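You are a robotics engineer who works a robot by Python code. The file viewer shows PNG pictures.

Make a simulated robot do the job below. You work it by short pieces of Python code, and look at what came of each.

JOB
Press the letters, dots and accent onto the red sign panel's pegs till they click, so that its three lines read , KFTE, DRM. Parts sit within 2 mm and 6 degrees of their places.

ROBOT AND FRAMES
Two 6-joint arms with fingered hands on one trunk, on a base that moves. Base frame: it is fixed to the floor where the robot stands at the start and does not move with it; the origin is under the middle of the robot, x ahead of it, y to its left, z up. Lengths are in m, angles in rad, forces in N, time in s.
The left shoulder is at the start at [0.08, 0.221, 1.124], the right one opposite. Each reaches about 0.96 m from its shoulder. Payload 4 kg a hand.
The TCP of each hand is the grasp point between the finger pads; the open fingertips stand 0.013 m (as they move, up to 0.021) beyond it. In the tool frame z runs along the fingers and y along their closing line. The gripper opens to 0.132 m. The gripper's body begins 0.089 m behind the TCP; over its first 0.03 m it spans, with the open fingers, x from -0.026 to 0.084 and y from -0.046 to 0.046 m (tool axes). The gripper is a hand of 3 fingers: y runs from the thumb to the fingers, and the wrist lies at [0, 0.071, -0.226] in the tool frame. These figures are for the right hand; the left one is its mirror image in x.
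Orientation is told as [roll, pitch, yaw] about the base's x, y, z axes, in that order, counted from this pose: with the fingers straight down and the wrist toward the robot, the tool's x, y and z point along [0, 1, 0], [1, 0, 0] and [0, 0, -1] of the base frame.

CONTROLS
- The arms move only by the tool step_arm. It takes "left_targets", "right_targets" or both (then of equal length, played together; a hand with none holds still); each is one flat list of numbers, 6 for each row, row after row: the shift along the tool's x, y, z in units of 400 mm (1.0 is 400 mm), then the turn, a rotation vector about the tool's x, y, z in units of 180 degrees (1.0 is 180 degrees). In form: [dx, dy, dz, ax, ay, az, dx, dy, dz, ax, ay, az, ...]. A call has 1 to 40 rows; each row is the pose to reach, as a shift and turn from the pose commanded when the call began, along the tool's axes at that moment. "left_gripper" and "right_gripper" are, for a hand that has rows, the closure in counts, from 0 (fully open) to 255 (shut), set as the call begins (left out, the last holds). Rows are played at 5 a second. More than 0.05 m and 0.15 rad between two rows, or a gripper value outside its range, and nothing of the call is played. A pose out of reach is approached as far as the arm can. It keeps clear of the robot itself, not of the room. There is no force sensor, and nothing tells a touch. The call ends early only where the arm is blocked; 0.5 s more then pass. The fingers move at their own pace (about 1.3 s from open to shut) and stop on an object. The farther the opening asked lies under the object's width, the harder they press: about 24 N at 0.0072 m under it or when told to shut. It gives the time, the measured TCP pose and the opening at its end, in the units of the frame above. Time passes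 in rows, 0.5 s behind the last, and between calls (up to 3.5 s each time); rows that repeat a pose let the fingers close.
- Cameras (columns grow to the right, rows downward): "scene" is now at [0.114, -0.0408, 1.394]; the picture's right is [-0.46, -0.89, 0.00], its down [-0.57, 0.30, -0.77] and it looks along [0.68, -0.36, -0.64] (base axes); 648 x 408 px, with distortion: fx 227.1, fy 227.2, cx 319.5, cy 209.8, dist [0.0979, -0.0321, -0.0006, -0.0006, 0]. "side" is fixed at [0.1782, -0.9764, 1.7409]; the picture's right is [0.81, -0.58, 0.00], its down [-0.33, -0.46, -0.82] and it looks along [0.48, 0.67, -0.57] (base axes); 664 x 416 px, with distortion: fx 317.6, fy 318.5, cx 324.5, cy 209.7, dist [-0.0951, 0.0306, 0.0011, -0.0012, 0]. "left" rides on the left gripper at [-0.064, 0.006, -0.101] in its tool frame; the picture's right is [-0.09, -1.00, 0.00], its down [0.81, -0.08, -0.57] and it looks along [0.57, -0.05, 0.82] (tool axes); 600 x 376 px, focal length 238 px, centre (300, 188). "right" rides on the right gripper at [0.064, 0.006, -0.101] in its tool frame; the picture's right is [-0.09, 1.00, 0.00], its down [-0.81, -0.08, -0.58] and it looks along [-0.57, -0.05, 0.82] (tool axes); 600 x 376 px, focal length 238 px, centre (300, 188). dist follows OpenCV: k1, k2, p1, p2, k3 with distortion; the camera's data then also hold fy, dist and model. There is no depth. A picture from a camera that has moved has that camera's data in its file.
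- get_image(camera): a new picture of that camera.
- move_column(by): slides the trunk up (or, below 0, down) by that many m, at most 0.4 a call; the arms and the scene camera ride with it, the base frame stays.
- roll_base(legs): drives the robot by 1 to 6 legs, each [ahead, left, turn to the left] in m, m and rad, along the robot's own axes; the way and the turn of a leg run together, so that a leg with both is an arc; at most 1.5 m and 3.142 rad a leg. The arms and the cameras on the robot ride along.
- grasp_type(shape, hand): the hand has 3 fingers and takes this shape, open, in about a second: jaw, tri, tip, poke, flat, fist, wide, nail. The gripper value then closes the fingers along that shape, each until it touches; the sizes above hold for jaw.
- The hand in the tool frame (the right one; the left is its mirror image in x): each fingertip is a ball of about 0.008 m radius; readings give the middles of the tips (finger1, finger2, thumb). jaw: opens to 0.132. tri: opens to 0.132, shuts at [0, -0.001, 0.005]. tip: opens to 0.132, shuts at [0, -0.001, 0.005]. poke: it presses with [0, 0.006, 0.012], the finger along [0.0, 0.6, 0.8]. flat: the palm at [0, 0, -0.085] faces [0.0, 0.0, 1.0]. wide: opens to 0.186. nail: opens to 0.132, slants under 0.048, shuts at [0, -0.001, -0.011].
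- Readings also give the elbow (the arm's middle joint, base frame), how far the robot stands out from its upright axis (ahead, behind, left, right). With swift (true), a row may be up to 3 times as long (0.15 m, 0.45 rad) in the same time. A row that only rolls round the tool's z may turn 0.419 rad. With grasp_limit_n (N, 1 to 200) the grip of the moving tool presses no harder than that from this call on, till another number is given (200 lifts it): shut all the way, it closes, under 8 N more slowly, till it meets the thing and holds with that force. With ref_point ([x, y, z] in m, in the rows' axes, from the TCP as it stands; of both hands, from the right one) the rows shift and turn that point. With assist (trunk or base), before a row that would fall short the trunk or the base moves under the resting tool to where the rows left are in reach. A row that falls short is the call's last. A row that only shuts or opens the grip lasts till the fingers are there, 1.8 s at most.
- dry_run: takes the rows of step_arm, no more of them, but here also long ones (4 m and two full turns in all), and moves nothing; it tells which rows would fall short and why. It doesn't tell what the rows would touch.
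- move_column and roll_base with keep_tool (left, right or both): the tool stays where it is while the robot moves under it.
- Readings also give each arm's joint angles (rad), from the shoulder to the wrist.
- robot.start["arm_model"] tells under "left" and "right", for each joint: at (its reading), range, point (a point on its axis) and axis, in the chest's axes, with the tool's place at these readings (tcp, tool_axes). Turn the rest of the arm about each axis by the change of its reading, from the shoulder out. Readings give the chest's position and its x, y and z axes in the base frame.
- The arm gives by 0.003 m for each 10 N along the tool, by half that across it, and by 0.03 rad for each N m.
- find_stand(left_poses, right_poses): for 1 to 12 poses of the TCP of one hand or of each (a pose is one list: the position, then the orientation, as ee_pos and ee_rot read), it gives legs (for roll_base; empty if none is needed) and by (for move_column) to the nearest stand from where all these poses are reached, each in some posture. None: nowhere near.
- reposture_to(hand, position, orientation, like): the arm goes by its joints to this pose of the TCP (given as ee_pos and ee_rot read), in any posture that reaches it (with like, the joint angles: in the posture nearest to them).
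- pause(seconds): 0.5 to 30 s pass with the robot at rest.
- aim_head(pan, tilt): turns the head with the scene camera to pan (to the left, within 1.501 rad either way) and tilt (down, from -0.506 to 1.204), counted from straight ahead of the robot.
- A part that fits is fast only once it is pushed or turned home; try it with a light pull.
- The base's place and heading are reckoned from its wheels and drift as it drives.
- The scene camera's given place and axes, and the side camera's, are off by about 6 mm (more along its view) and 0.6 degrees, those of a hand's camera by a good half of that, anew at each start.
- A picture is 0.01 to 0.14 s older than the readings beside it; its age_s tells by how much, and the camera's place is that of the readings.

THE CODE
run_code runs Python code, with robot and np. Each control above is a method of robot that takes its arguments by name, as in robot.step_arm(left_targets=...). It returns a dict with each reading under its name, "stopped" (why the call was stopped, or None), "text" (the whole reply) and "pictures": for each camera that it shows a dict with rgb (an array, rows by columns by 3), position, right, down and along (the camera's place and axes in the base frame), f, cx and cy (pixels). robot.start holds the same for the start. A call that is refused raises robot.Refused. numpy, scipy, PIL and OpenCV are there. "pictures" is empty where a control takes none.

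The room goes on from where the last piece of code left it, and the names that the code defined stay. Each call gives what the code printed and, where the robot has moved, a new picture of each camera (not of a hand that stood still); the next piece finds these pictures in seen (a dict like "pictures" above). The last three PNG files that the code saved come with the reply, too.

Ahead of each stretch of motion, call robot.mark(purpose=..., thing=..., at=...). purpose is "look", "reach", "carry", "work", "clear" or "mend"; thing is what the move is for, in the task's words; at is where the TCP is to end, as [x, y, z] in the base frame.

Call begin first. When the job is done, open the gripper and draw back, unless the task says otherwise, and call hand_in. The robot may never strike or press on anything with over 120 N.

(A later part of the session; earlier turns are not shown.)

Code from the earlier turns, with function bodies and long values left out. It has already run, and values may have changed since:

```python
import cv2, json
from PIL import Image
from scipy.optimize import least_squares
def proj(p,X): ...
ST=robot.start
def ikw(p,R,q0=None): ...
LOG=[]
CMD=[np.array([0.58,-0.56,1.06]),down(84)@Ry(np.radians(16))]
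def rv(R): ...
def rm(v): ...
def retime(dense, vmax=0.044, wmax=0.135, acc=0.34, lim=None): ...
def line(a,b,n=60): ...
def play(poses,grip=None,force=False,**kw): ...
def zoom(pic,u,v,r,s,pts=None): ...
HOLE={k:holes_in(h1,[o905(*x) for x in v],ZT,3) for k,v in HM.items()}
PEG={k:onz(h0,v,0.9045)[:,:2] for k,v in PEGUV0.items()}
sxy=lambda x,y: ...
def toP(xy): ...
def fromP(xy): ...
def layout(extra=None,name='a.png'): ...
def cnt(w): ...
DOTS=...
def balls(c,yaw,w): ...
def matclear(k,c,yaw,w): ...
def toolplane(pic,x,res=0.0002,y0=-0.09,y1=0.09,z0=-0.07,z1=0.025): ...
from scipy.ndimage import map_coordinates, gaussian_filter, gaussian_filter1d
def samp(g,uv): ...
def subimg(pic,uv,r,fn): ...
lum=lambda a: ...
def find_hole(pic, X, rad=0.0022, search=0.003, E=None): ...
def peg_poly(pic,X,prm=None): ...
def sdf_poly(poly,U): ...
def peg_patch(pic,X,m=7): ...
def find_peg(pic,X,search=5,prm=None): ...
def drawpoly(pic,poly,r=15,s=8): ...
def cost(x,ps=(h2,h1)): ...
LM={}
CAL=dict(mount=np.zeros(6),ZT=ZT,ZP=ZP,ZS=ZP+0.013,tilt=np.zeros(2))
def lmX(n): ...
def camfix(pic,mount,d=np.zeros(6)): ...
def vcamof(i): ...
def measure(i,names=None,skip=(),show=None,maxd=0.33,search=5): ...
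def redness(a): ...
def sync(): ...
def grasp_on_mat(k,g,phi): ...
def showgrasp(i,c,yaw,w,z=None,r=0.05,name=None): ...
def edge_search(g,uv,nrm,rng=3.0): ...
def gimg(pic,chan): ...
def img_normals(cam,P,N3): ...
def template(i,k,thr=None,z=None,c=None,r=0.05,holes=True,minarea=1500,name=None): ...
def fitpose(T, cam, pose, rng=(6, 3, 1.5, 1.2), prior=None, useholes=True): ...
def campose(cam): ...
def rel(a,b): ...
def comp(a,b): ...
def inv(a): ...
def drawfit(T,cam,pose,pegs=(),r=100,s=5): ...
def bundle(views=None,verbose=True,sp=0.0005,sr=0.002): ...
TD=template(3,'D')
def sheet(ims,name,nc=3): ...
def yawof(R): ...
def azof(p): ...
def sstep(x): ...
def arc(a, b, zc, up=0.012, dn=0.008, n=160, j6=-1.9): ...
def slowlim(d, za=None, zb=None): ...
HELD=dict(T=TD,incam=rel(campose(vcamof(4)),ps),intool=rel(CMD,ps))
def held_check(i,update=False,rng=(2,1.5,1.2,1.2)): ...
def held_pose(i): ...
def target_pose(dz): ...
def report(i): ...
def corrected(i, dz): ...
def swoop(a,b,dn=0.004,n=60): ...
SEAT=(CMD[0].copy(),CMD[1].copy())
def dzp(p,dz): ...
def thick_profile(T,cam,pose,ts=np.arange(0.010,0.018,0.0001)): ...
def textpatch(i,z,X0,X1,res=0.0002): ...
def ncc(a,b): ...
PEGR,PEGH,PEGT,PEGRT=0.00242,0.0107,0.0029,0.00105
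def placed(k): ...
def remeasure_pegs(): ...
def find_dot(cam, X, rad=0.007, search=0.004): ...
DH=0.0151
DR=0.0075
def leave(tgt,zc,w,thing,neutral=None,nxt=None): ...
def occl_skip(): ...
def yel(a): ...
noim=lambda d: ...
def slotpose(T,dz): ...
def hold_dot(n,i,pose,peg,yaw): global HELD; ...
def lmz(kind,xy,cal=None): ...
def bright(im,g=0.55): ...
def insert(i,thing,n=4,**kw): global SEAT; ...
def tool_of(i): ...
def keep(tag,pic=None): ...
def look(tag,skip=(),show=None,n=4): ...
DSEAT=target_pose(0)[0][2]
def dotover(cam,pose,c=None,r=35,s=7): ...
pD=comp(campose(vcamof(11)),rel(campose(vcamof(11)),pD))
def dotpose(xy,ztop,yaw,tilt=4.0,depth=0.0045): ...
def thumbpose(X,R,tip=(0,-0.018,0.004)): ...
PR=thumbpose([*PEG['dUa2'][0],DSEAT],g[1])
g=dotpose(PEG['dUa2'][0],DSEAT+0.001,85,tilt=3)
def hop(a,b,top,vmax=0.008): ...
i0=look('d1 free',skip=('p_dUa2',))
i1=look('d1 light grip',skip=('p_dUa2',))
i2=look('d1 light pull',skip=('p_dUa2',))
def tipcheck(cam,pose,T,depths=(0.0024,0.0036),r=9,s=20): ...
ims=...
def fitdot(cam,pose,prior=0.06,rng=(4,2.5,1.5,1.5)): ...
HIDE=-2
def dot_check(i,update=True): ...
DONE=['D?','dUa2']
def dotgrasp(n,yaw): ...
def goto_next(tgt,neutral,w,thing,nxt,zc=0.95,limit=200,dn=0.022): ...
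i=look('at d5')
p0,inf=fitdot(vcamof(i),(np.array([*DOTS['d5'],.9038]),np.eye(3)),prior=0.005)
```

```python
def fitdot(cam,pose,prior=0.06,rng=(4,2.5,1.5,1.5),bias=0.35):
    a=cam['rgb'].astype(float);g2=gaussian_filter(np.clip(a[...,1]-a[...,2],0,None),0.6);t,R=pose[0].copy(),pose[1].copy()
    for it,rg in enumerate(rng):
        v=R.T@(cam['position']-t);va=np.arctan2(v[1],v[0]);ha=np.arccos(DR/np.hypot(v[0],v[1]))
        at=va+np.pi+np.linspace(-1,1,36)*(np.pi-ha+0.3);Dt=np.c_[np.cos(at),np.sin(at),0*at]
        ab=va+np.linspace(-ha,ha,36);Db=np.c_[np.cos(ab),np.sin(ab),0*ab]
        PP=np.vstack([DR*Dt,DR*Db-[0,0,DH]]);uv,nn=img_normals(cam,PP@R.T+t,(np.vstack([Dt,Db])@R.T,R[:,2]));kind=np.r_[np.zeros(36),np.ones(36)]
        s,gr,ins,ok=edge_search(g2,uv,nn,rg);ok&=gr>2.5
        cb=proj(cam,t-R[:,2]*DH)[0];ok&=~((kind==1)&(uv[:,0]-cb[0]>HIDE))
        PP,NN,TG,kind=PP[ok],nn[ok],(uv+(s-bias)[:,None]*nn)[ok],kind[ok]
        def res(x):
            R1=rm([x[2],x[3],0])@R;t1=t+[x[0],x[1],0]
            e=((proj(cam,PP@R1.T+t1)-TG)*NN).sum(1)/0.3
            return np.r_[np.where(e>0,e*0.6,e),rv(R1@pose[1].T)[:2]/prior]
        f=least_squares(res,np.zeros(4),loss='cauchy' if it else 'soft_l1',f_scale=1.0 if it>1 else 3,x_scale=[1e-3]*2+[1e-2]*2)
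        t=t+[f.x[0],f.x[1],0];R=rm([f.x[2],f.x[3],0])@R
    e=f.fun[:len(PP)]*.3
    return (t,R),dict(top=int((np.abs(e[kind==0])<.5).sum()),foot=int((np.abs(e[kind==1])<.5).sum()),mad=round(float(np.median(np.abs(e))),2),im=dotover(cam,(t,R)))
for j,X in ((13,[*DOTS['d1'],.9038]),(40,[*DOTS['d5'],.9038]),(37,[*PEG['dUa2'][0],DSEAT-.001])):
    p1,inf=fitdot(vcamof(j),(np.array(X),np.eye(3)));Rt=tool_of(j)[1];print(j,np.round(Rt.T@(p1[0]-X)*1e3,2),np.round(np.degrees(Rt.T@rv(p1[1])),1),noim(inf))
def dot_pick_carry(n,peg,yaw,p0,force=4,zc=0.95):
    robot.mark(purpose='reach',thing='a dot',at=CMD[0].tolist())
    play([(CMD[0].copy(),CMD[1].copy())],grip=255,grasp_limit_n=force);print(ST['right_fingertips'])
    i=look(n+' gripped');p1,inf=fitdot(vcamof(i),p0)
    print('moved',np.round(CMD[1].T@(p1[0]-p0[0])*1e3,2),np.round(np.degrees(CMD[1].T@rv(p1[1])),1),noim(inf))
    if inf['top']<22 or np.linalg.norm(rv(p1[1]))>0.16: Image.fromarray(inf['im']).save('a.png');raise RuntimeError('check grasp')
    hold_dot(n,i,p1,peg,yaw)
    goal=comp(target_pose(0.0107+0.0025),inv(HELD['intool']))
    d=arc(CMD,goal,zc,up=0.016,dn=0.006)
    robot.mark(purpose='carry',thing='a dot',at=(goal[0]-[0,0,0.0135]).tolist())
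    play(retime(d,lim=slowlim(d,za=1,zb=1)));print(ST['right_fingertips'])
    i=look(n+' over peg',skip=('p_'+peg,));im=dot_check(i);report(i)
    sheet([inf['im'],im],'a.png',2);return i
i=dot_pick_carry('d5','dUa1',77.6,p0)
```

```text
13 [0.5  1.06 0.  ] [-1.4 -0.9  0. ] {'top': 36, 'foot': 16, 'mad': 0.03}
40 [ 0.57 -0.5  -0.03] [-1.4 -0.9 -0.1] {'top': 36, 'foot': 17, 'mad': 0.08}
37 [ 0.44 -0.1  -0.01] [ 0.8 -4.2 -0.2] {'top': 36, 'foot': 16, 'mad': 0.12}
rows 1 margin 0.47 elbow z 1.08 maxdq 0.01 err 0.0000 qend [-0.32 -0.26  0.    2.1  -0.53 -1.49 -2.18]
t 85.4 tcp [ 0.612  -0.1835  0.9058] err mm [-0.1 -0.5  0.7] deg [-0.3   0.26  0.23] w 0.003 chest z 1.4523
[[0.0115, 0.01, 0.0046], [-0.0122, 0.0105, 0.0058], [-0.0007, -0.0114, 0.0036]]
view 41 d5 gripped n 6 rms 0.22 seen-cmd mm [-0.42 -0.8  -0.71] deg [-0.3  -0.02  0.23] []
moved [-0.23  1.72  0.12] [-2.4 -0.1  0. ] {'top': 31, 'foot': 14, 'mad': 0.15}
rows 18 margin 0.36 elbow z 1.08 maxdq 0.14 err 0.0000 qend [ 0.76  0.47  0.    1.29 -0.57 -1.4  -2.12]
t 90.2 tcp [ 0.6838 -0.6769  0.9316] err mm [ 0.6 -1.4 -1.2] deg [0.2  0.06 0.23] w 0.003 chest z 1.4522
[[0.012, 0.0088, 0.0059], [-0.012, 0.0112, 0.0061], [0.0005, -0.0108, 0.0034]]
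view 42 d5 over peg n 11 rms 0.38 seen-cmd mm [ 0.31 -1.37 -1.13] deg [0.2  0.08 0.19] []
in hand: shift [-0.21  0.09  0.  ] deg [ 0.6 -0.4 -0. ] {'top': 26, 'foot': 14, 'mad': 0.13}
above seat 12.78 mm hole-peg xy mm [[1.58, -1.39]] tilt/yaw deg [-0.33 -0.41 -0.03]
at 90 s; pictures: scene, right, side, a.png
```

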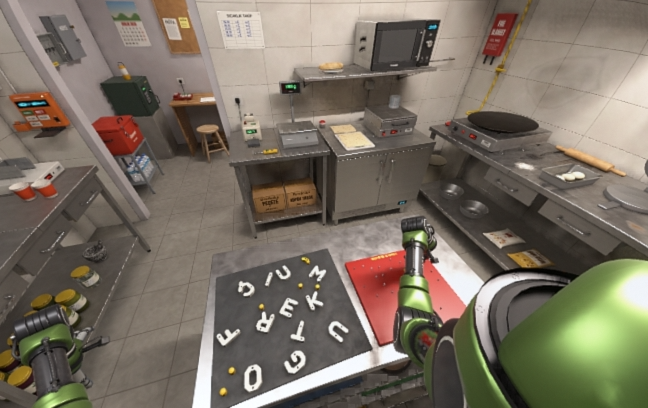

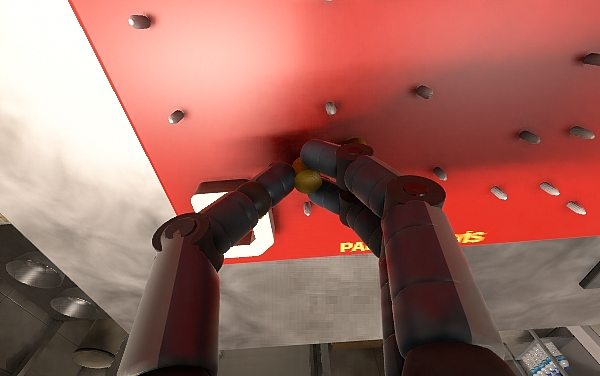

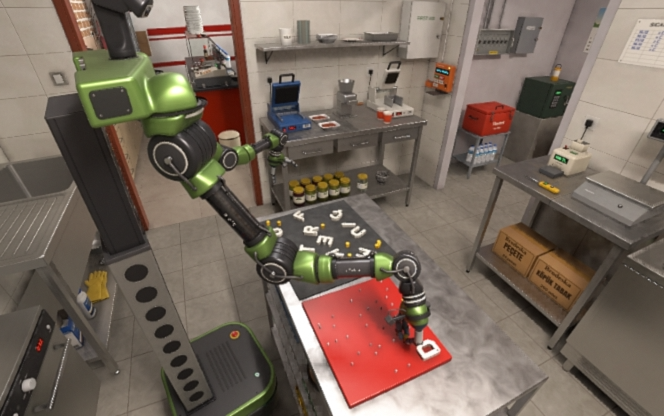

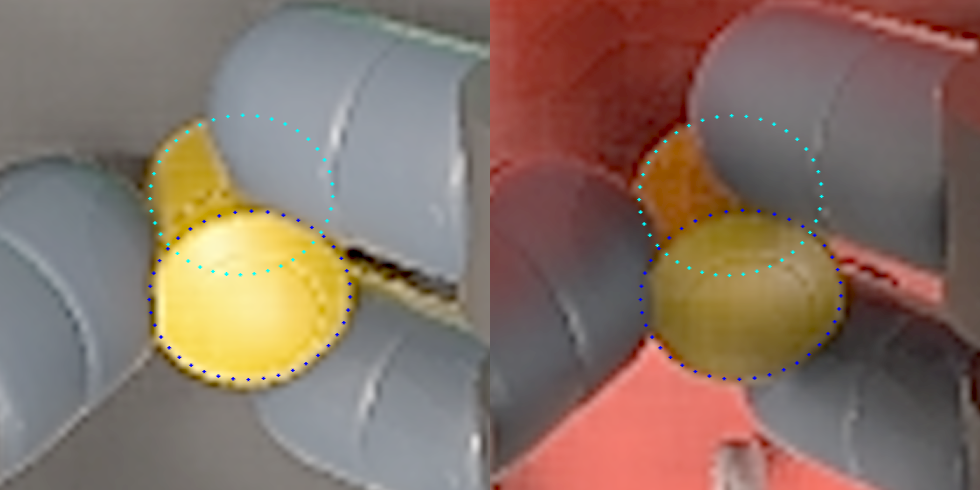

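```python
fitdot.__defaults__=(0.06,(4,2.5,1.5,1.5),0.2)
i=look('d5 over peg 2',skip=('p_dUa1',));im=dot_check(i);report(i)
print(robot.get_image(camera='right')['text'])
for j,v in enumerate(LOG):
    if 'cmd' in v: p,R=tool_of(j);print(j,v['tag'],np.round((p-v['cmd'][0])*1e3,1))
```

```text
view 43 d5 over peg 2 n 11 rms 0.35 seen-cmd mm [ 0.33 -1.36 -1.17] deg [0.2  0.08 0.19] []
in hand: shift [-0.13  0.1   0.  ] deg [1.2 0.4 0. ] {'top': 29, 'foot': 14, 'mad': 0.14}
above seat 12.74 mm hole-peg xy mm [[1.59, -1.58]] tilt/yaw deg [-1.36  0.21 -0.03]
taken
22 d1 released [ 0.4 -0.1  0.2]
23 d1 released 2 [ 0.4 -0.2  0.1]
24 d1 regripped [ 0.3 -0.3 -0. ]
25 d1 lifted [ 0.4 -0.4 -0.5]
26 d1 lowered [ 0.7 -0.2 -0.1]
27 d1 pressed [ 0.6 -2.   4.5]
28 d1 free [ 0.4  0.2 -0.4]
29 d1 light grip [ 0. -1. -0.]
30 d1 light pull [ 0.4 -0.1 -0.1]
31 d1 set [ 0.6 -0.2  0.7]
32 thumb over d1 [ 0.6 -2.   2.5]
33 thumb over d1 [ 0.6  0.2 -0.3]
34 thumb press [ 0.3 -1.5  5.5]
35 thumb press [ 0.3 -1.9 10.1]
36 thumb press [ 0.4 -2.3 15.2]
37 d1 free [0.4 0.2 0.3]
38 d1 light grip [-0.1 -0.3 -0.8]
39 d1 light pull [ 0.1 -0.5 -2.6]
40 at d5 [-0.5 -0.4 -0.5]
41 d5 gripped [-0.4 -0.8 -0.7]
42 d5 over peg [ 0.3 -1.4 -1.2]
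43 d5 over peg 2 [ 0.3 -1.4 -1.2]
at 90 s; pictures: none, as the robot has not moved
```

```python
TYP=np.array([0.0004,-0.0002,-0.0003])
def corrected(i,dz,blend=0.5):
    p=held_pose(i);e=tool_of(i)[0]-LOG[i]['cmd'][0]
    p=(p[0]+blend*(TYP-e),p[1])
    return comp(comp(target_pose(dz),inv(p)),LOG[i]['cmd'])
def insert(i,thing,n=4,to=0.0,**kw):
    global SEAT
    g1=corrected(i,0.0115);g0=corrected(i,0.0);SEAT=g0
    robot.mark(purpose='work',thing=thing,at=g0[0].tolist())
    play([g1]+line(g1,dzp(g0,to),n+1)[1:],**kw)
def dot_state(tag,peg):
    i=look(tag,skip=('p_'+peg,));cam=vcamof(i);X=target_pose(0)[0]
    # height of the dot from its place in the picture, as it must be centred on the peg
    p1,inf=fitdot(cam,(X,np.eye(3)),prior=0.002);m=p1[0]-[0,0,DH/2];d=m-cam['position'];u=d[:2]/np.linalg.norm(d[:2])
    hgt=((p1[0]-X)[:2]@u)*abs(d[2])/np.linalg.norm(d[:2])
    print('   dot height %.2f mm'%(hgt*1e3),'side %.2f'%(np.cross(u,(p1[0]-X)[:2])*1e3),'hand %.2f'%((tool_of(i)[0]-SEAT[0])[2]*1e3),noim(inf),ST['right_fingertips'])
    return dotover(cam,(X,np.eye(3)))
insert(43,'a dot');ims=[dot_state('d5 lowered','dUa1')]
sheet(ims,'a.png',1)
```

```text
rows 5 margin 0.60 elbow z 1.13 maxdq 0.01 err 0.0000 qend [ 0.77  0.46  0.    1.27 -0.55 -1.38 -2.12]
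t 91.7 tcp [ 0.6832 -0.6765  0.9187] err mm [ 1.7 -1.6 -0.9] deg [0.02 0.3  0.22] w 0.0031 chest z 1.4522
view 44 d5 lowered n 8 rms 0.52 seen-cmd mm [ 0.94 -0.71 -0.21] deg [0.02 0.36 0.18] []
   dot height 1.18 mm side 0.14 hand -0.21 {'top': 31, 'foot': 13, 'mad': 0.19} [[0.0116, 0.0089, 0.005], [-0.012, 0.0112, 0.0061], [0.0005, -0.0108, 0.0034]]
at 92 s; pictures: scene, right, side, a.png
```

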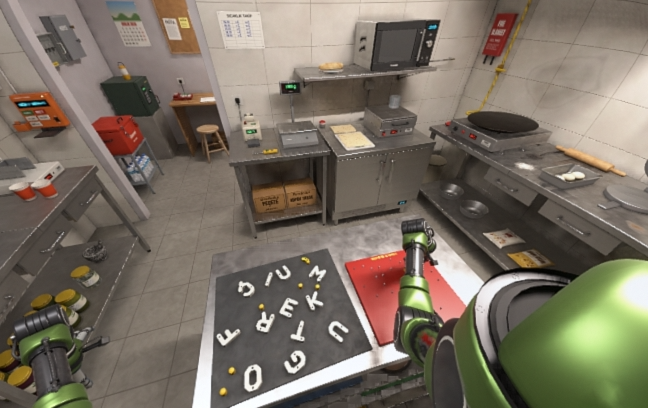

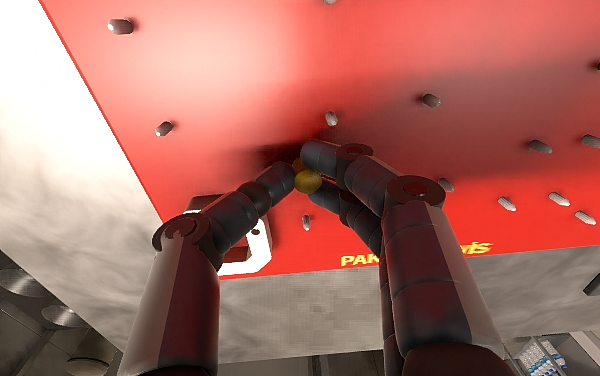

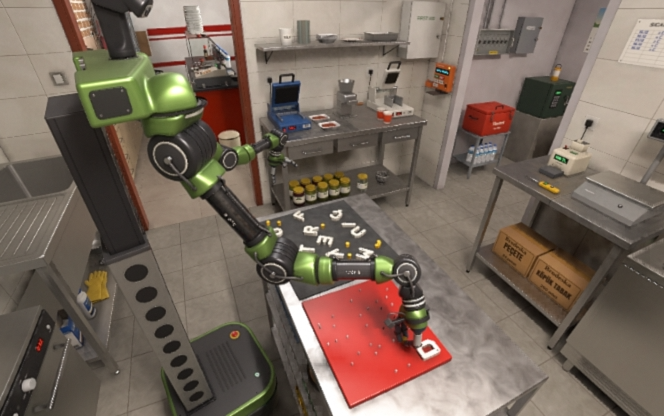

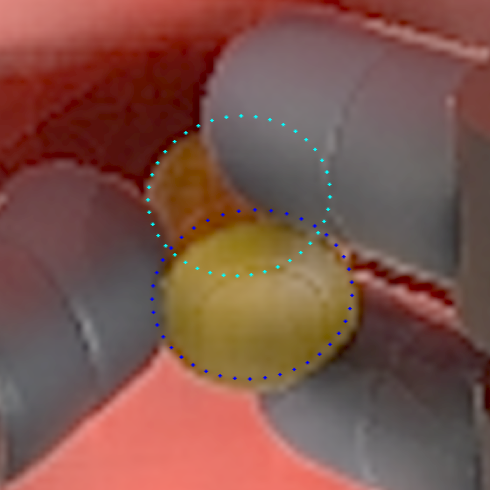

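```python
play([dzp(SEAT,-0.0035),dzp(SEAT,-0.007)]);ims.append(dot_state('d5 pressed','dUa1'))
sheet(ims,'a.png',2)
```

```text
rows 2 margin 0.63 elbow z 1.13 maxdq 0.01 err 0.0000 qend [ 0.77  0.46  0.    1.25 -0.55 -1.37 -2.11]
t 92.7 tcp [ 0.6817 -0.6759  0.9162] err mm [ 0.2 -1.   3.6] deg [-0.32  0.08  0.2 ] w 0.0035 chest z 1.4512
view 45 d5 pressed n 9 rms 0.39 seen-cmd mm [ 0.63 -1.23  3.85] deg [-0.31  0.26  0.17] []
   dot height -0.85 mm side -0.06 hand -3.15 {'top': 36, 'foot': 10, 'mad': 0.15} [[0.0115, 0.008, 0.0044], [-0.0117, 0.0103, 0.0046], [0.0005, -0.0108, 0.0034]]
at 93 s; pictures: scene, right, side, a.png
```

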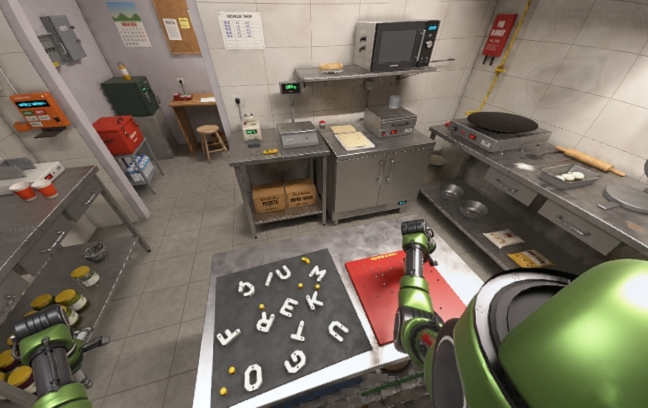

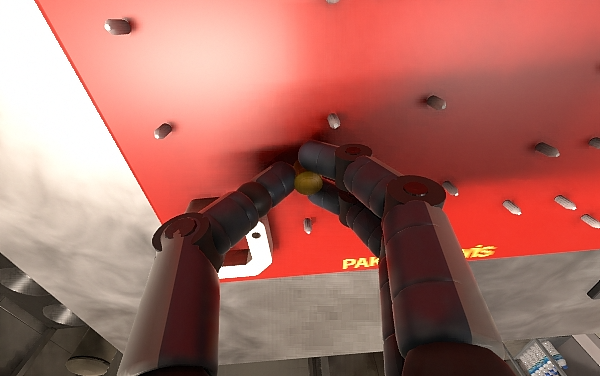

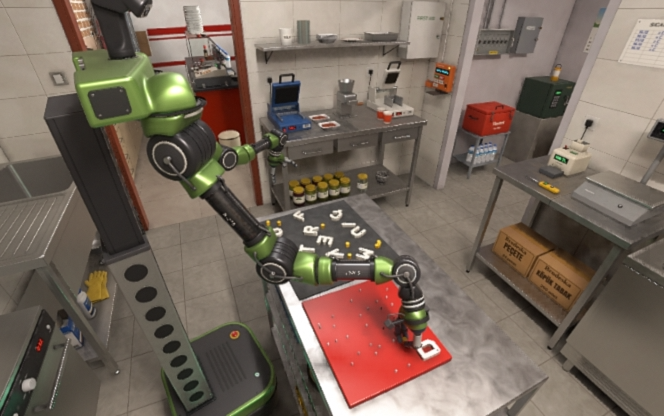

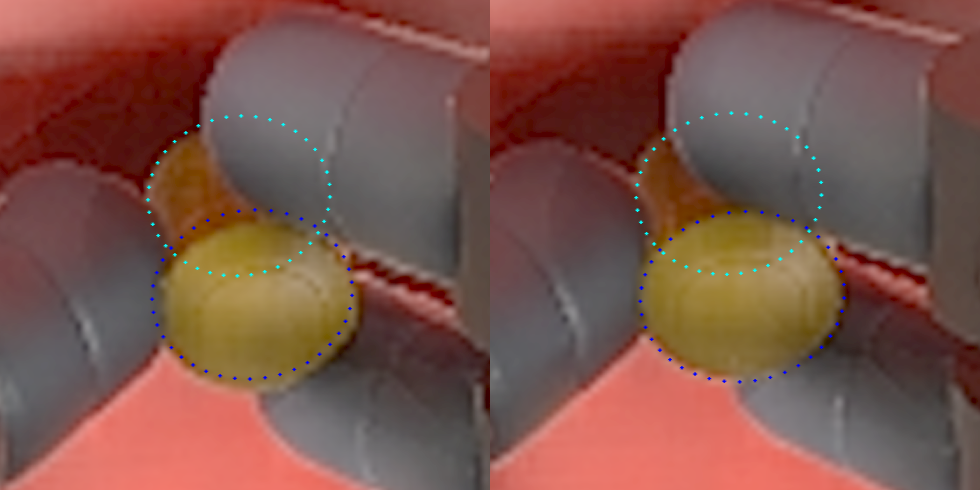

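```python
play([dzp(SEAT,-0.0025),dzp(SEAT,-0.0003)]);ims.append(dot_state('d5 pulled','dUa1'))
sheet(ims,'a.png',3)
```

```text
rows 2 margin 0.63 elbow z 1.13 maxdq 0.01 err 0.0000 qend [ 0.77  0.47  0.    1.26 -0.55 -1.38 -2.12]
t 93.6 tcp [ 0.6811 -0.6748  0.918 ] err mm [-0.4  0.1 -1.3] deg [0.02 0.3  0.16] w 0.0023 chest z 1.4517
view 46 d5 pulled n 10 rms 0.37 seen-cmd mm [ 0.81 -0.63 -1.7 ] deg [-0.03  0.32  0.14] []
   dot height -0.91 mm side -0.04 hand -2.00 {'top': 31, 'foot': 11, 'mad': 0.14} [[0.0115, 0.008, 0.0044], [-0.0119, 0.0102, 0.0062], [-0.0006, -0.0108, 0.0039]]
at 94 s; pictures: scene, side, a.png
```

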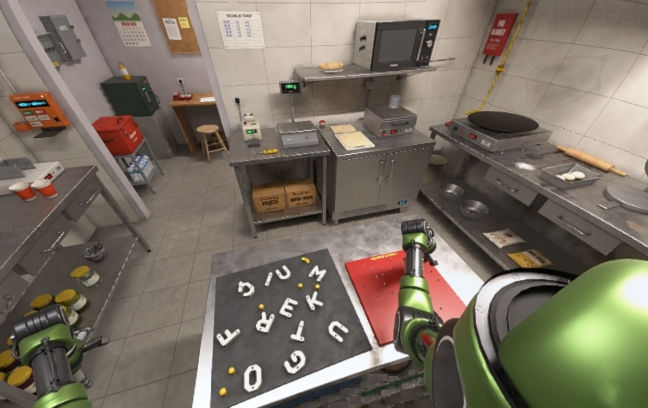

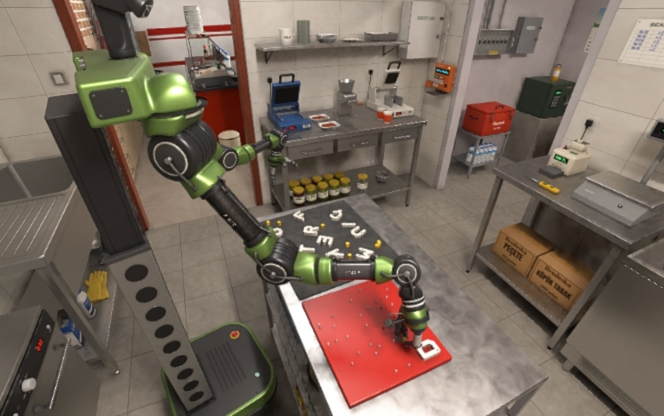

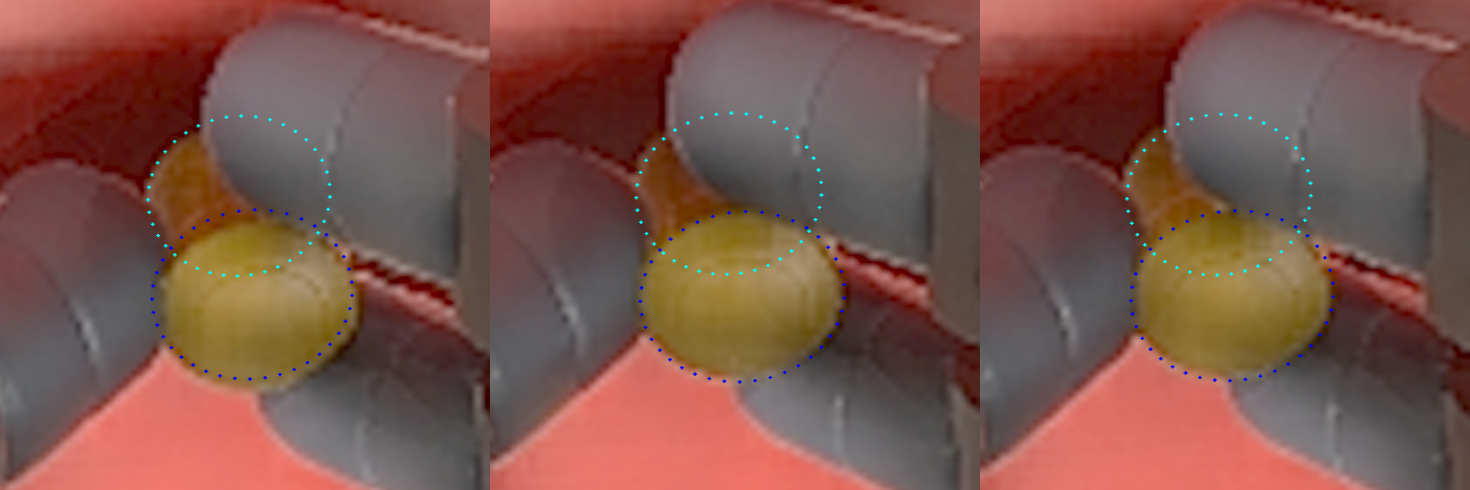

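```python
def dot_done(peg):
    LM['p_%s_0'%peg]['gone']=True;DONE.append(peg)
def neutral(dy=0.0):
    p,R=tool_of(len(LOG)-1);return (np.r_[CMD[0][:2],p[2]]+CMD[1]@[0,dy,0],CMD[1].copy())
def at_dot(n):
    i=look('at '+n);X=np.array([*DOTS[n],.9038]);p0,inf=fitdot(vcamof(i),(X,np.eye(3)),prior=0.005)
    e=(tool_of(i)[1].T@(p0[0]-tool_of(i)[0]))*1e3;print('dot in tool',np.round(e,1),noim(inf))
    if inf['top']<28 or abs(e[0]+1.5)>1.5 or abs(e[1]-2.3)>2: Image.fromarray(inf['im']).save('a.png');raise RuntimeError('dot off centre')
    return p0
dot_done('dUa1')
print(matclear('d3',dotgrasp('d3',130)[0][:2],130,0.02))
goto_next(dotgrasp('d3',130),neutral(-0.0012),0.0195,'a dot','a dot')
p0=at_dot('d3')
i=dot_pick_carry('d3','dUb2',100,p0)
```

```text
{'d3': np.float64(3.6)}
rows 18 margin 0.47 elbow z 1.10 maxdq 0.09 err 0.0000 qend [-0.11  0.32  0.    1.44 -0.52 -1.4  -2.17]
t 98.2 tcp [ 0.8329 -0.2261  0.9066] err mm [-0.2  1.   1.5] deg [ 0.02  0.09 -0.05] w 0.0192 chest z 1.4517
view 47 at d3 n 7 rms 0.27 seen-cmd mm [-0.09  0.47  0.37] deg [ 0.05  0.05 -0.15] []
dot in tool [-0.4  0.4  1.7] {'top': 36, 'foot': 18, 'mad': 0.09}
rows 1 margin 0.61 elbow z 1.11 maxdq 0.02 err 0.0000 qend [-0.1   0.32  0.    1.45 -0.52 -1.4  -2.17]
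t 99.4 tcp [ 0.8329 -0.2279  0.9058] err mm [-0.2 -0.8  0.7] deg [ 0.02  0.09 -0.16] w 0.0064 chest z 1.4517
[[0.0125, 0.011, 0.0046], [-0.0121, 0.0106, 0.0048], [-0.0004, -0.0116, 0.0044]]
view 48 d3 gripped n 6 rms 0.20 seen-cmd mm [ 0.13 -0.56  0.49] deg [ 0.03  0.08 -0.16] []
moved [-0.88  2.04  0.14] [0.2 1.4 0.1] {'top': 31, 'foot': 18, 'mad': 0.11}
rows 13 margin 0.48 elbow z 1.09 maxdq 0.09 err 0.0000 qend [ 0.52  0.23  0.    1.64 -0.46 -1.44 -2.3 ]
t 103.0 tcp [ 0.7197 -0.5185  0.9321] err mm [-0.7 -0.7 -0.4] deg [ 0.03  0.01 -0.06] w 0.0049 chest z 1.4522
[[0.0116, 0.0105, 0.0057], [-0.0121, 0.0106, 0.0048], [-0.0004, -0.0116, 0.0044]]
view 49 d3 over peg n 9 rms 0.45 seen-cmd mm [-0.03 -1.05 -0.02] deg [ 0.03  0.11 -0.03] []
in hand: shift [ 0.   -0.46 -0.03] deg [-1.6  0.5  0.1] {'top': 29, 'foot': 17, 'mad': 0.11}
above seat 12.61 mm hole-peg xy mm [[0.01, -0.52]] tilt/yaw deg [1.43 0.84 0.13]
at 103 s; pictures: scene, right, side, a.png
```

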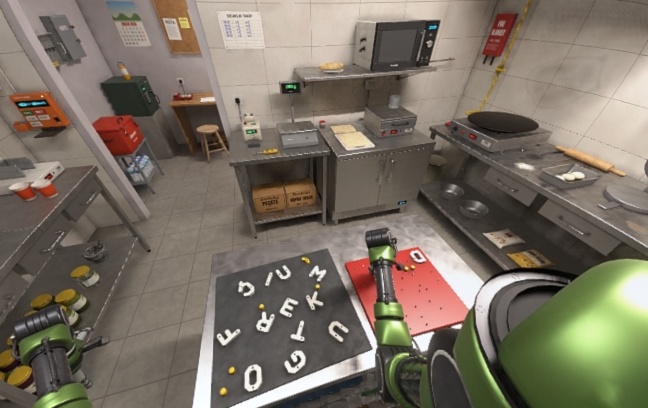

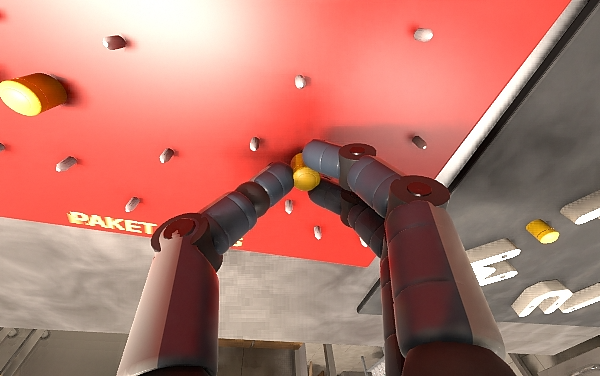

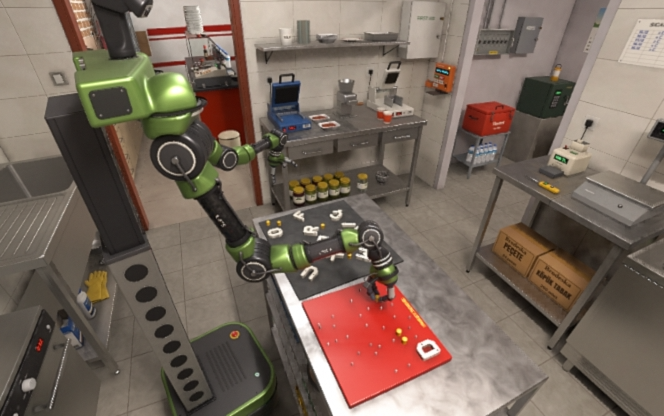

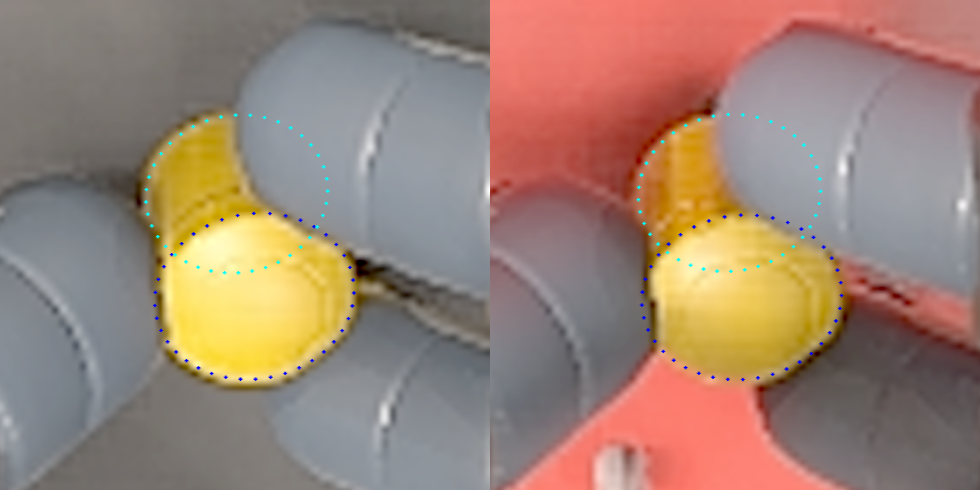

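```python
def dot_fit_home(i,peg,press=0.007):
    insert(i,'a dot')
    lag=ST['right_ee_pos'][2]-CMD[0][2]
    if lag>0.003: raise RuntimeError('did not slide on')
    play([dzp(SEAT,-press/2),dzp(SEAT,-press)]);ims=[dot_state('pressed',peg)]
    hz=(tool_of(len(LOG)-1)[0]-SEAT[0])[2]
    play([dzp(SEAT,hz+0.0006),dzp(SEAT,hz+0.003)]);ims.append(dot_state('pulled',peg))
    sheet(ims,'a.png',2)
dot_fit_home(49,'dUb2')
```

```text
rows 5 margin 0.59 elbow z 1.09 maxdq 0.02 err 0.0000 qend [ 0.51  0.21  0.    1.63 -0.48 -1.39 -2.27]
t 104.4 tcp [ 0.7201 -0.5169  0.9206] err mm [0.2 0.3 0.5] deg [-0.22  0.09  0.16] w 0.005 chest z 1.4522
rows 2 margin 0.62 elbow z 1.09 maxdq 0.02 err 0.0000 qend [ 0.51  0.21  0.    1.61 -0.48 -1.37 -2.26]
t 105.1 tcp [ 0.7207 -0.5181  0.9177] err mm [ 0.8 -0.9  4.6] deg [-0.26  0.02  0.16] w 0.0054 chest z 1.452
view 50 pressed n 10 rms 0.51 seen-cmd mm [ 0.04 -0.55  4.  ] deg [-0.18  0.06  0.1 ] []
   dot height -0.62 mm side 0.22 hand -3.00 {'top': 33, 'foot': 15, 'mad': 0.16} [[0.0117, 0.0086, 0.0047], [-0.0121, 0.0106, 0.0048], [-0.0004, -0.0116, 0.0044]]
rows 2 margin 0.62 elbow z 1.09 maxdq 0.01 err 0.0000 qend [ 0.51  0.21  0.    1.63 -0.48 -1.39 -2.27]
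t 105.9 tcp [ 0.7194 -0.5183  0.9187] err mm [-0.5 -1.1 -1.4] deg [-0.16  0.1   0.04] w 0.0049 chest z 1.4503
view 51 pulled n 10 rms 0.47 seen-cmd mm [ 0.02 -0.58 -1.8 ] deg [-0.09  0.15  0.11] []
   dot height -0.78 mm side 0.23 hand -1.80 {'top': 31, 'foot': 16, 'mad': 0.14} [[0.0131, 0.0095, 0.0046], [-0.0121, 0.0106, 0.0048], [-0.0004, -0.0116, 0.0044]]
at 106 s; pictures: scene, right, side, a.png
```

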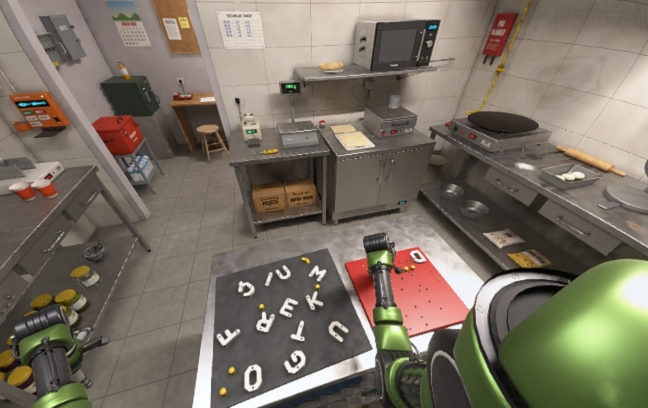

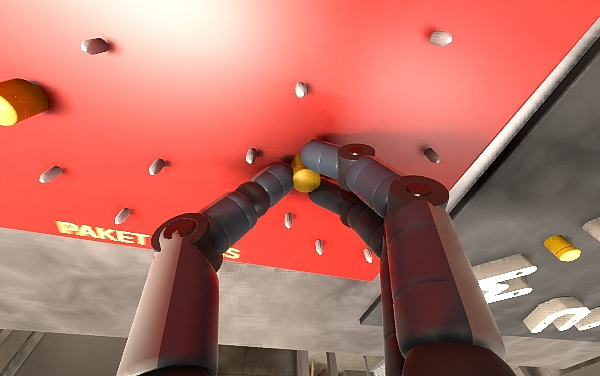

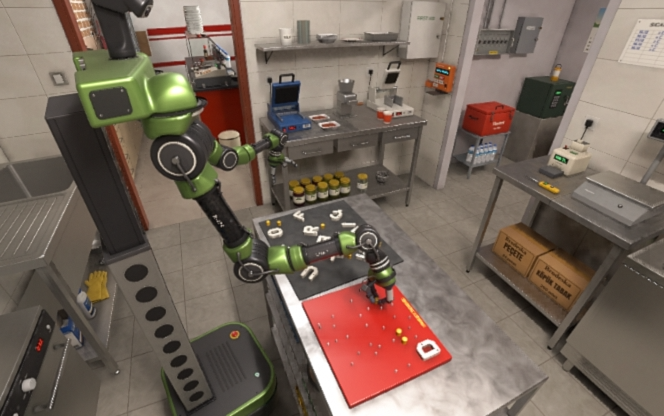

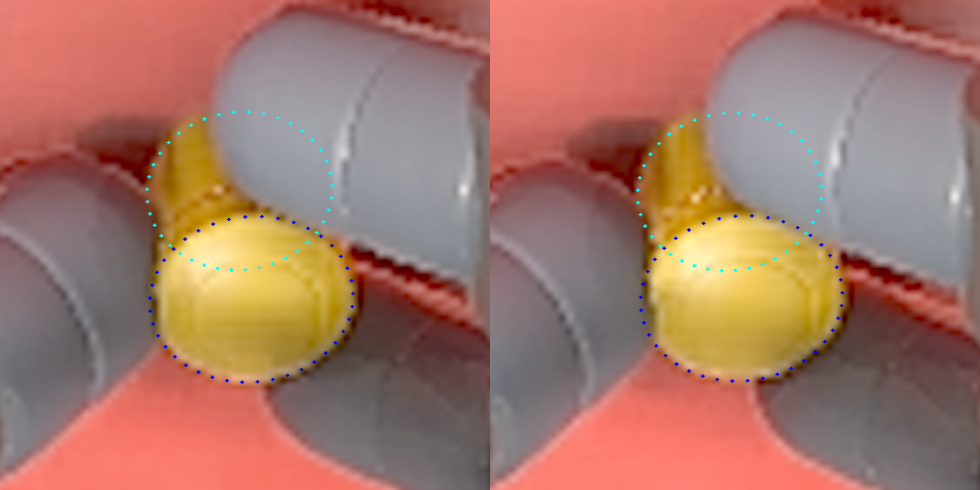

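```python
dot_done('dUb2')
def locate_dot(n,views=None):
    out=[]
    for j in (views or range(len(LOG))):
        cam=vcamof(j);X=np.array([*DOTS[n],.9038]);d=X-cam['position']
        if d@cam['along']<.05 or np.linalg.norm(d)>0.45: continue
        uv=proj(cam,X)[0]
        if not(15<uv[0]<585 and 15<uv[1]<361): continue
        px=cam['rgb'][int(uv[1]),int(uv[0])].astype(int)
        if px[1]-px[2]<40: continue
        p,inf=fitdot(cam,(X,np.eye(3)),prior=0.001,rng=(5,3,1.5,1.5))
        out.append((j,np.round(p[0][:2],4).tolist(),round(np.linalg.norm(d),2),inf['top'],inf['foot']))
    return out
for n in ('d2','d4','d6','d7'): print(n,DOTS[n],locate_dot(n,[1,2,3,12,13,40,47,48]))
for y in (105,112,120): print(y,matclear('d4',dotgrasp('d4',y)[0][:2],y,0.02),ikw(*dotgrasp('d4',y))[2])
for n in ('d6','d7'):
  for y in (130,150,170,190): print(n,y,matclear(n,dotgrasp(n,y)[0][:2],y,0.02),round(ikw(*dotgrasp(n,y))[2],2))
Image.fromarray(cv2.resize(LOG[47]['pic']['rgb'],None,fx=2,fy=2,interpolation=cv2.INTER_CUBIC)).save('a.png')
```

```text
d2 (0.7962, -0.2819) [(1, [0.7964, -0.2832], np.float64(0.3), 36, 5), (2, [0.7961, -0.2833], np.float64(0.2), 36, 14), (3, [0.7962, -0.2833], np.float64(0.18), 36, 15), (12, [0.7963, -0.2831], np.float64(0.32), 30, 13), (13, [0.7947, -0.2836], np.float64(0.3), 27, 14), (47, [0.7963, -0.2831], np.float64(0.11), 36, 0), (48, [0.7963, -0.283], np.float64(0.11), 36, 0)]
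d4 (0.8232, -0.0637) [(1, [0.8235, -0.0654], np.float64(0.37), 36, 15), (2, [0.8238, -0.0649], np.float64(0.37), 36, 14), (12, [0.824, -0.0649], np.float64(0.44), 35, 13), (47, [0.8244, -0.0648], np.float64(0.23), 18, 0), (48, [0.8236, -0.0655], np.float64(0.24), 31, 1)]
d6 (np.float64(0.6715), np.float64(0.06300000000000001)) []
d7 (np.float64(0.633), np.float64(0.09350000000000001)) []
105 {'R': np.float64(2.5), 'd4': np.float64(3.6)} 0.25718717402731905
112 {'R': np.float64(0.1), 'd4': np.float64(3.6)} 0.31901770425865195
120 {'R': np.float64(-2.6), 'd4': np.float64(3.6)} 0.3907896254115151
d6 130 {'d6': np.float64(3.6), 'd7': np.float64(17.8)} 0.2
d6 150 {'O': np.float64(18.1), 'd6': np.float64(3.6), 'd7': np.float64(18.2)} 0.39
d6 170 {'O': np.float64(12.8), 'd6': np.float64(3.6), 'd7': np.float64(15.6)} 0.57
d6 190 {'O': np.float64(10.7), 'd6': np.float64(3.6), 'd7': np.float64(16.5)} 0.43
d7 130 {'d6': np.float64(14.5), 'd7': np.float64(3.6)} 0.14
d7 150 {'d6': np.float64(13.1), 'd7': np.float64(3.6)} 0.33
d7 170 {'d6': np.float64(16.0), 'd7': np.float64(3.6)} 0.51
d7 190 {'d7': np.float64(3.6)} 0.53
at 106 s; pictures: a.png
```

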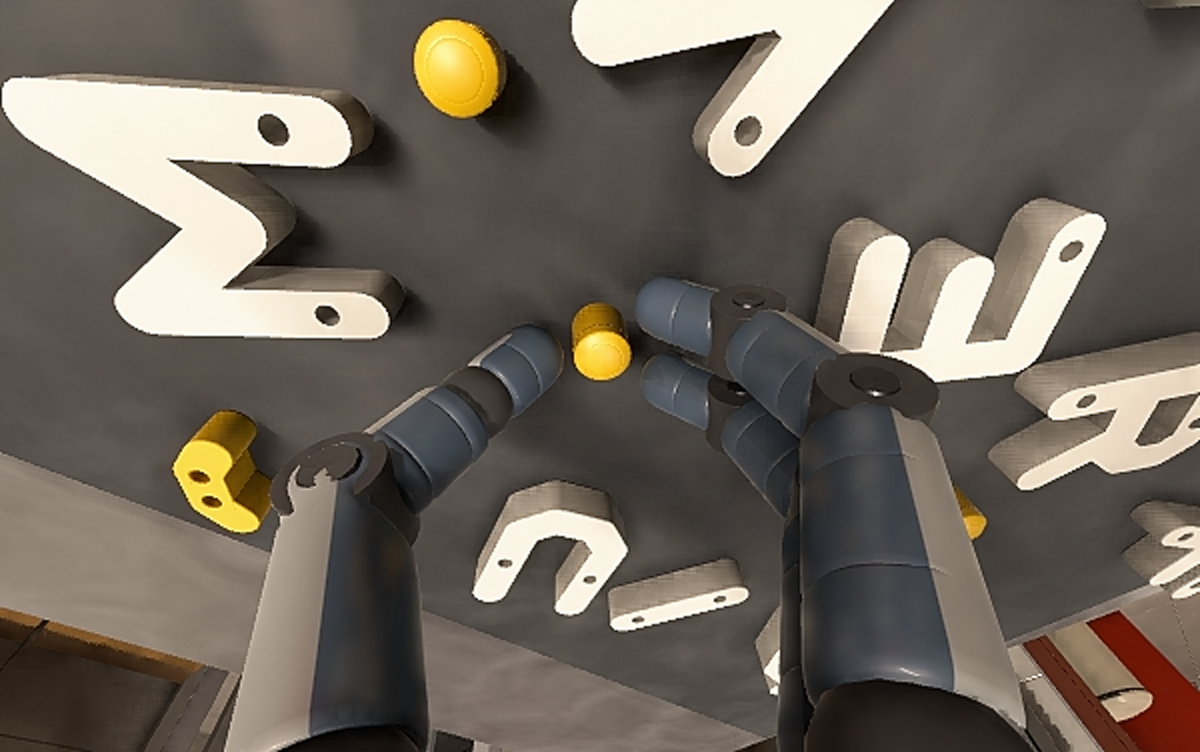

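```python
DOTS.update(d2=(0.7962,-0.2832),d4=(0.8237,-0.0652))
for y in (88,92,96): print(y,matclear('d4',dotgrasp('d4',y)[0][:2],y,0.02),ikw(*dotgrasp('d4',y))[2],ikw(*dzp(dotgrasp('d4',y),0.04))[2])
ims=[]
for j,n in ((2,'d6'),(2,'d7'),(12,'d6'),(13,'d6'),(3,'d6'),(3,'d7')):
    cam=vcamof(j);X=np.array([*DOTS[n],.9038]);uv=proj(cam,X)[0]
    if 10<uv[0]<590 and 10<uv[1]<366:
        p,inf=fitdot(cam,(X,np.eye(3)),prior=0.001,rng=(5,3,1.5,1.5));print(j,n,np.round(p[0],4),noim(inf));ims.append(inf['im'])
sheet(ims,'a.png')
print(HOLE['O'],LM['m_O_0'],LM['m_G_0'],LM['m_F_0'])
```

```text
88 {'R': np.float64(7.9), 'd4': np.float64(3.6)} 0.1165152135658456 0.022817066098457017
92 {'R': np.float64(6.5), 'd4': np.float64(3.6)} 0.14858965760873621 0.05606750325199572
96 {'R': np.float64(5.0), 'd4': np.float64(3.6)} 0.181596237626519 0.09004488464678406
2 d6 [0.6774 0.0671 0.9038] {'top': 36, 'foot': 3, 'mad': 0.3}
2 d7 [0.639  0.0959 0.9038] {'top': 27, 'foot': 8, 'mad': 0.36}
12 d6 [0.6724 0.062  0.9038] {'top': 3, 'foot': 0, 'mad': 0.0}
[[0.647  0.0095]
 [0.6    0.0195]] {'xy': array([0.647 , 0.0095]), 'kind': 'mat'} {'xy': array([ 0.5894164 , -0.10858719]), 'kind': 'mat', 'sd': array([0.00061273, 0.00055863])} {'xy': array([0.79133313, 0.0812371 ]), 'kind': 'mat'}
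at 106 s; pictures: a.png
```

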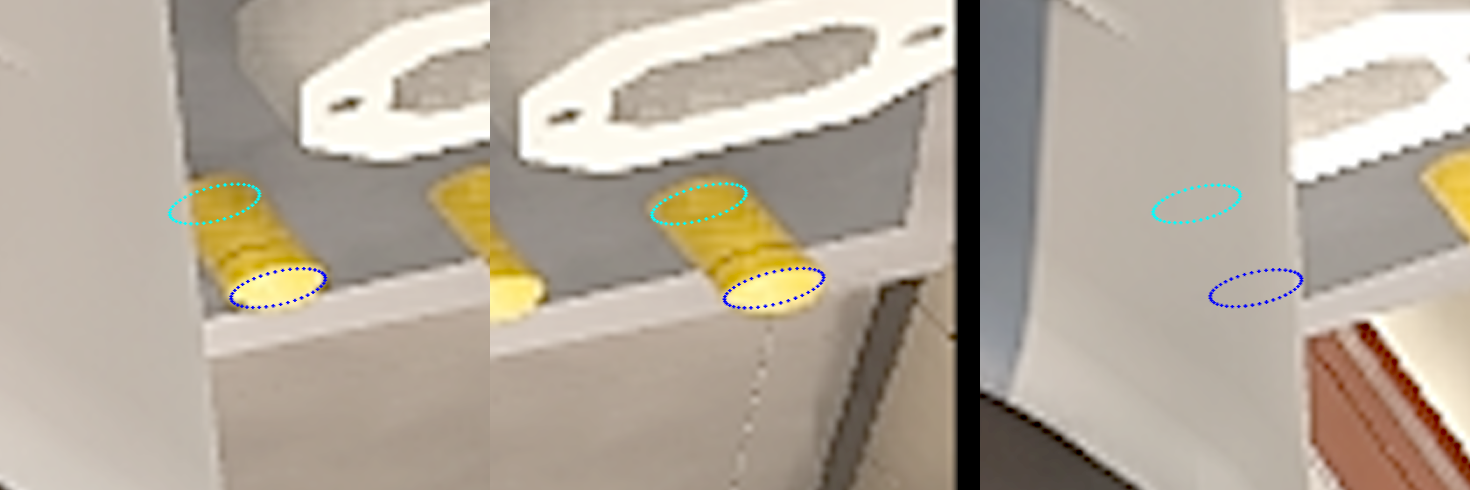

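```python
DOTS.update(d6=(0.675,0.064),d7=(0.637,0.094))
goto_next(dotgrasp('d4',96),neutral(0.0),0.0195,'a dot','a dot',zc=0.948)
p0=at_dot('d4')
i=dot_pick_carry('d4','dUb1',78,p0,zc=0.948)
```

```text
lean 11 deg
rows 18 margin 0.11 elbow z 1.08 maxdq 0.18 err 0.0000 qend [-0.41  0.5   0.    1.16 -0.62 -1.83 -1.38]
t 110.5 tcp [ 0.8221 -0.0675  0.9059] err mm [-0.2  0.4  0.8] deg [-0.21 -0.08  0.2 ] w 0.0194 chest z 1.4515
view 52 at d4 n 5 rms 0.14 seen-cmd mm [-0.29  1.14  0.24] deg [-0.2  -0.06  0.15] []
dot in tool [-1.3  0.8  1.6] {'top': 36, 'foot': 17, 'mad': 0.1}
rows 1 margin 0.18 elbow z 1.14 maxdq 0.02 err 0.0000 qend [-0.41  0.5   0.    1.16 -0.62 -1.82 -1.38]
t 111.8 tcp [ 0.8233 -0.0682  0.9055] err mm [ 1.  -0.3  0.4] deg [-0.21 -0.08  0.2 ] w 0.0026 chest z 1.4515
[[0.0122, 0.011, 0.0055], [-0.0117, 0.0108, 0.0062], [-0.0001, -0.0103, 0.0055]]
view 53 d4 gripped n 5 rms 0.24 seen-cmd mm [0.51 0.1  0.59] deg [-0.19 -0.05  0.14] []
moved [-0.5   1.53  0.11] [0.4 1.8 0.1] {'top': 32, 'foot': 16, 'mad': 0.11}
lean 14 deg
rows 17 margin 0.12 elbow z 1.08 maxdq 0.19 err 0.0000 qend [ 0.56  0.3   0.    1.55 -0.57 -1.58 -2.  ]
t 116.5 tcp [ 0.7121 -0.5489  0.9326] err mm [ 0.3 -1.3  0. ] deg [0.06 0.22 0.06] w 0.0019 chest z 1.4513
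[[0.0122, 0.011, 0.0055], [-0.0117, 0.0108, 0.0062], [-0.0002, -0.0106, 0.0044]]
view 54 d4 over peg n 7 rms 0.56 seen-cmd mm [ 0.69 -0.6   0.09] deg [0.02 0.21 0.11] []
in hand: shift [ 0.23  0.03 -0.  ] deg [ 0.  -1.5 -0.1] {'top': 28, 'foot': 18, 'mad': 0.13}
above seat 12.66 mm hole-peg xy mm [[0.32, -0.43]] tilt/yaw deg [-0.1  -1.23 -0.03]
at 117 s; pictures: scene, right, side, a.png
```

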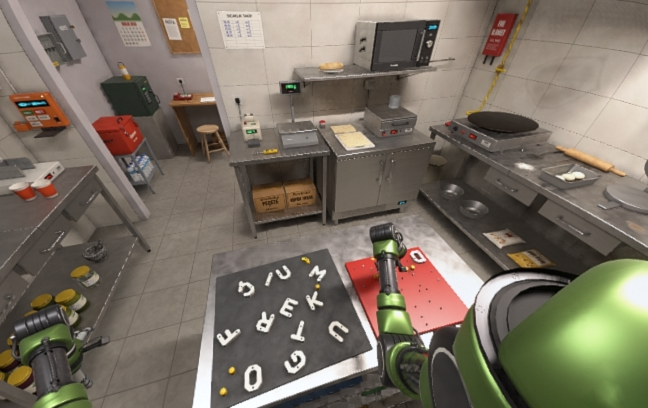

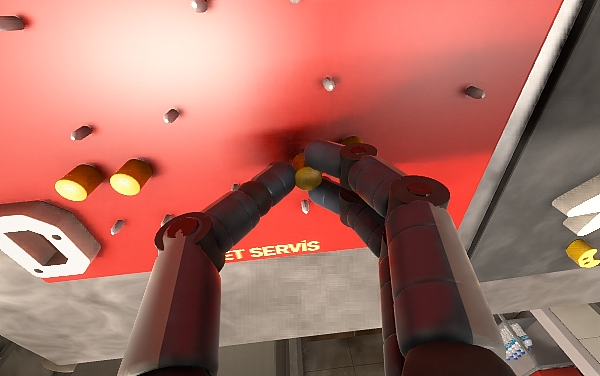

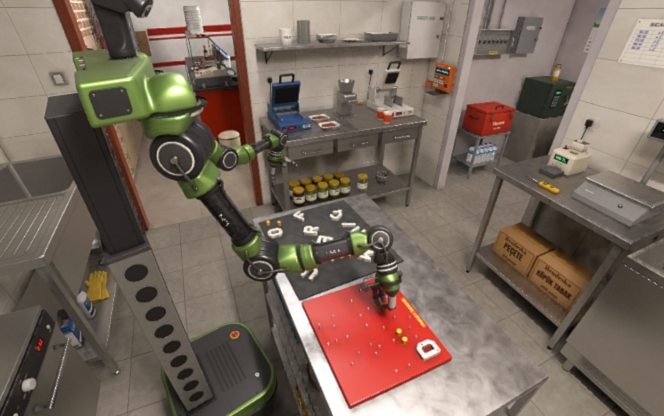

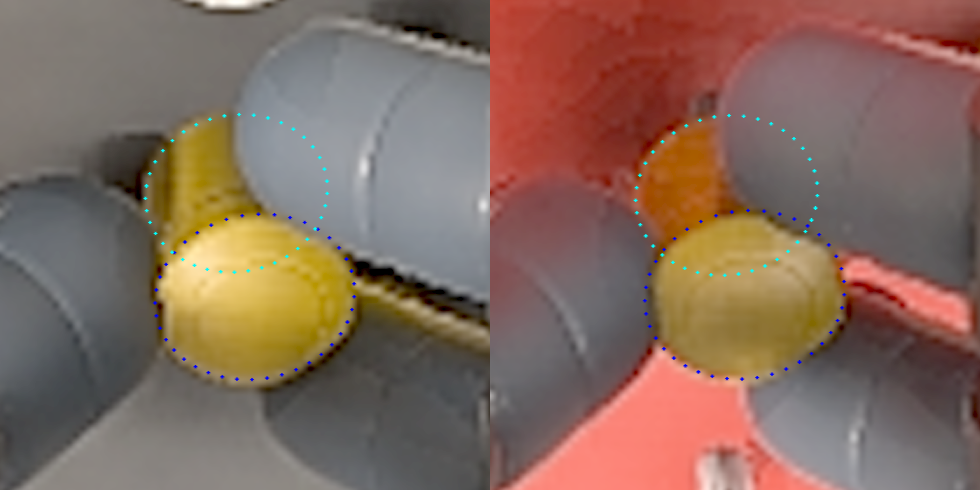

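```python
dot_fit_home(54,'dUb1')
```

```text
rows 5 margin 0.42 elbow z 1.11 maxdq 0.03 err 0.0000 qend [ 0.56  0.31  0.    1.5  -0.58 -1.56 -1.98]
t 117.9 tcp [ 0.7124 -0.5477  0.9212] err mm [ 0.4 -0.3  1. ] deg [ 0.02  0.14 -0.17] w 0.002 chest z 1.4513
rows 2 margin 0.45 elbow z 1.11 maxdq 0.02 err 0.0000 qend [ 0.56  0.31  0.    1.49 -0.58 -1.55 -1.97]
t 118.8 tcp [ 0.7127 -0.5474  0.9181] err mm [ 0.7 -0.   4.9] deg [-0.26 -0.09 -0.13] w 0.0031 chest z 1.4529
view 55 pressed n 5 rms 0.40 seen-cmd mm [ 0.48 -0.32  3.99] deg [-0.31 -0.13  0.  ] []
   dot height -0.81 mm side 0.27 hand -3.01 {'top': 35, 'foot': 16, 'mad': 0.17} [[0.0123, 0.0104, 0.0049], [-0.0117, 0.0108, 0.0062], [-0.0002, -0.0106, 0.0044]]
rows 2 margin 0.45 elbow z 1.11 maxdq 0.02 err 0.0000 qend [ 0.56  0.31  0.    1.5  -0.58 -1.56 -1.98]
t 119.7 tcp [ 0.7109 -0.547   0.9197] err mm [-1.1  0.4 -0.4] deg [ 0.14  0.17 -0.05] w 0.0019 chest z 1.4507
view 56 pulled n 5 rms 0.40 seen-cmd mm [ 0.58  0.26 -1.07] deg [-0.1   0.19  0.02] []
   dot height -0.93 mm side 0.30 hand -1.09 {'top': 32, 'foot': 17, 'mad': 0.12} [[0.0123, 0.0104, 0.0049], [-0.0117, 0.0108, 0.0062], [-0.0003, -0.0112, 0.005]]
at 120 s; pictures: scene, right, side, a.png
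```

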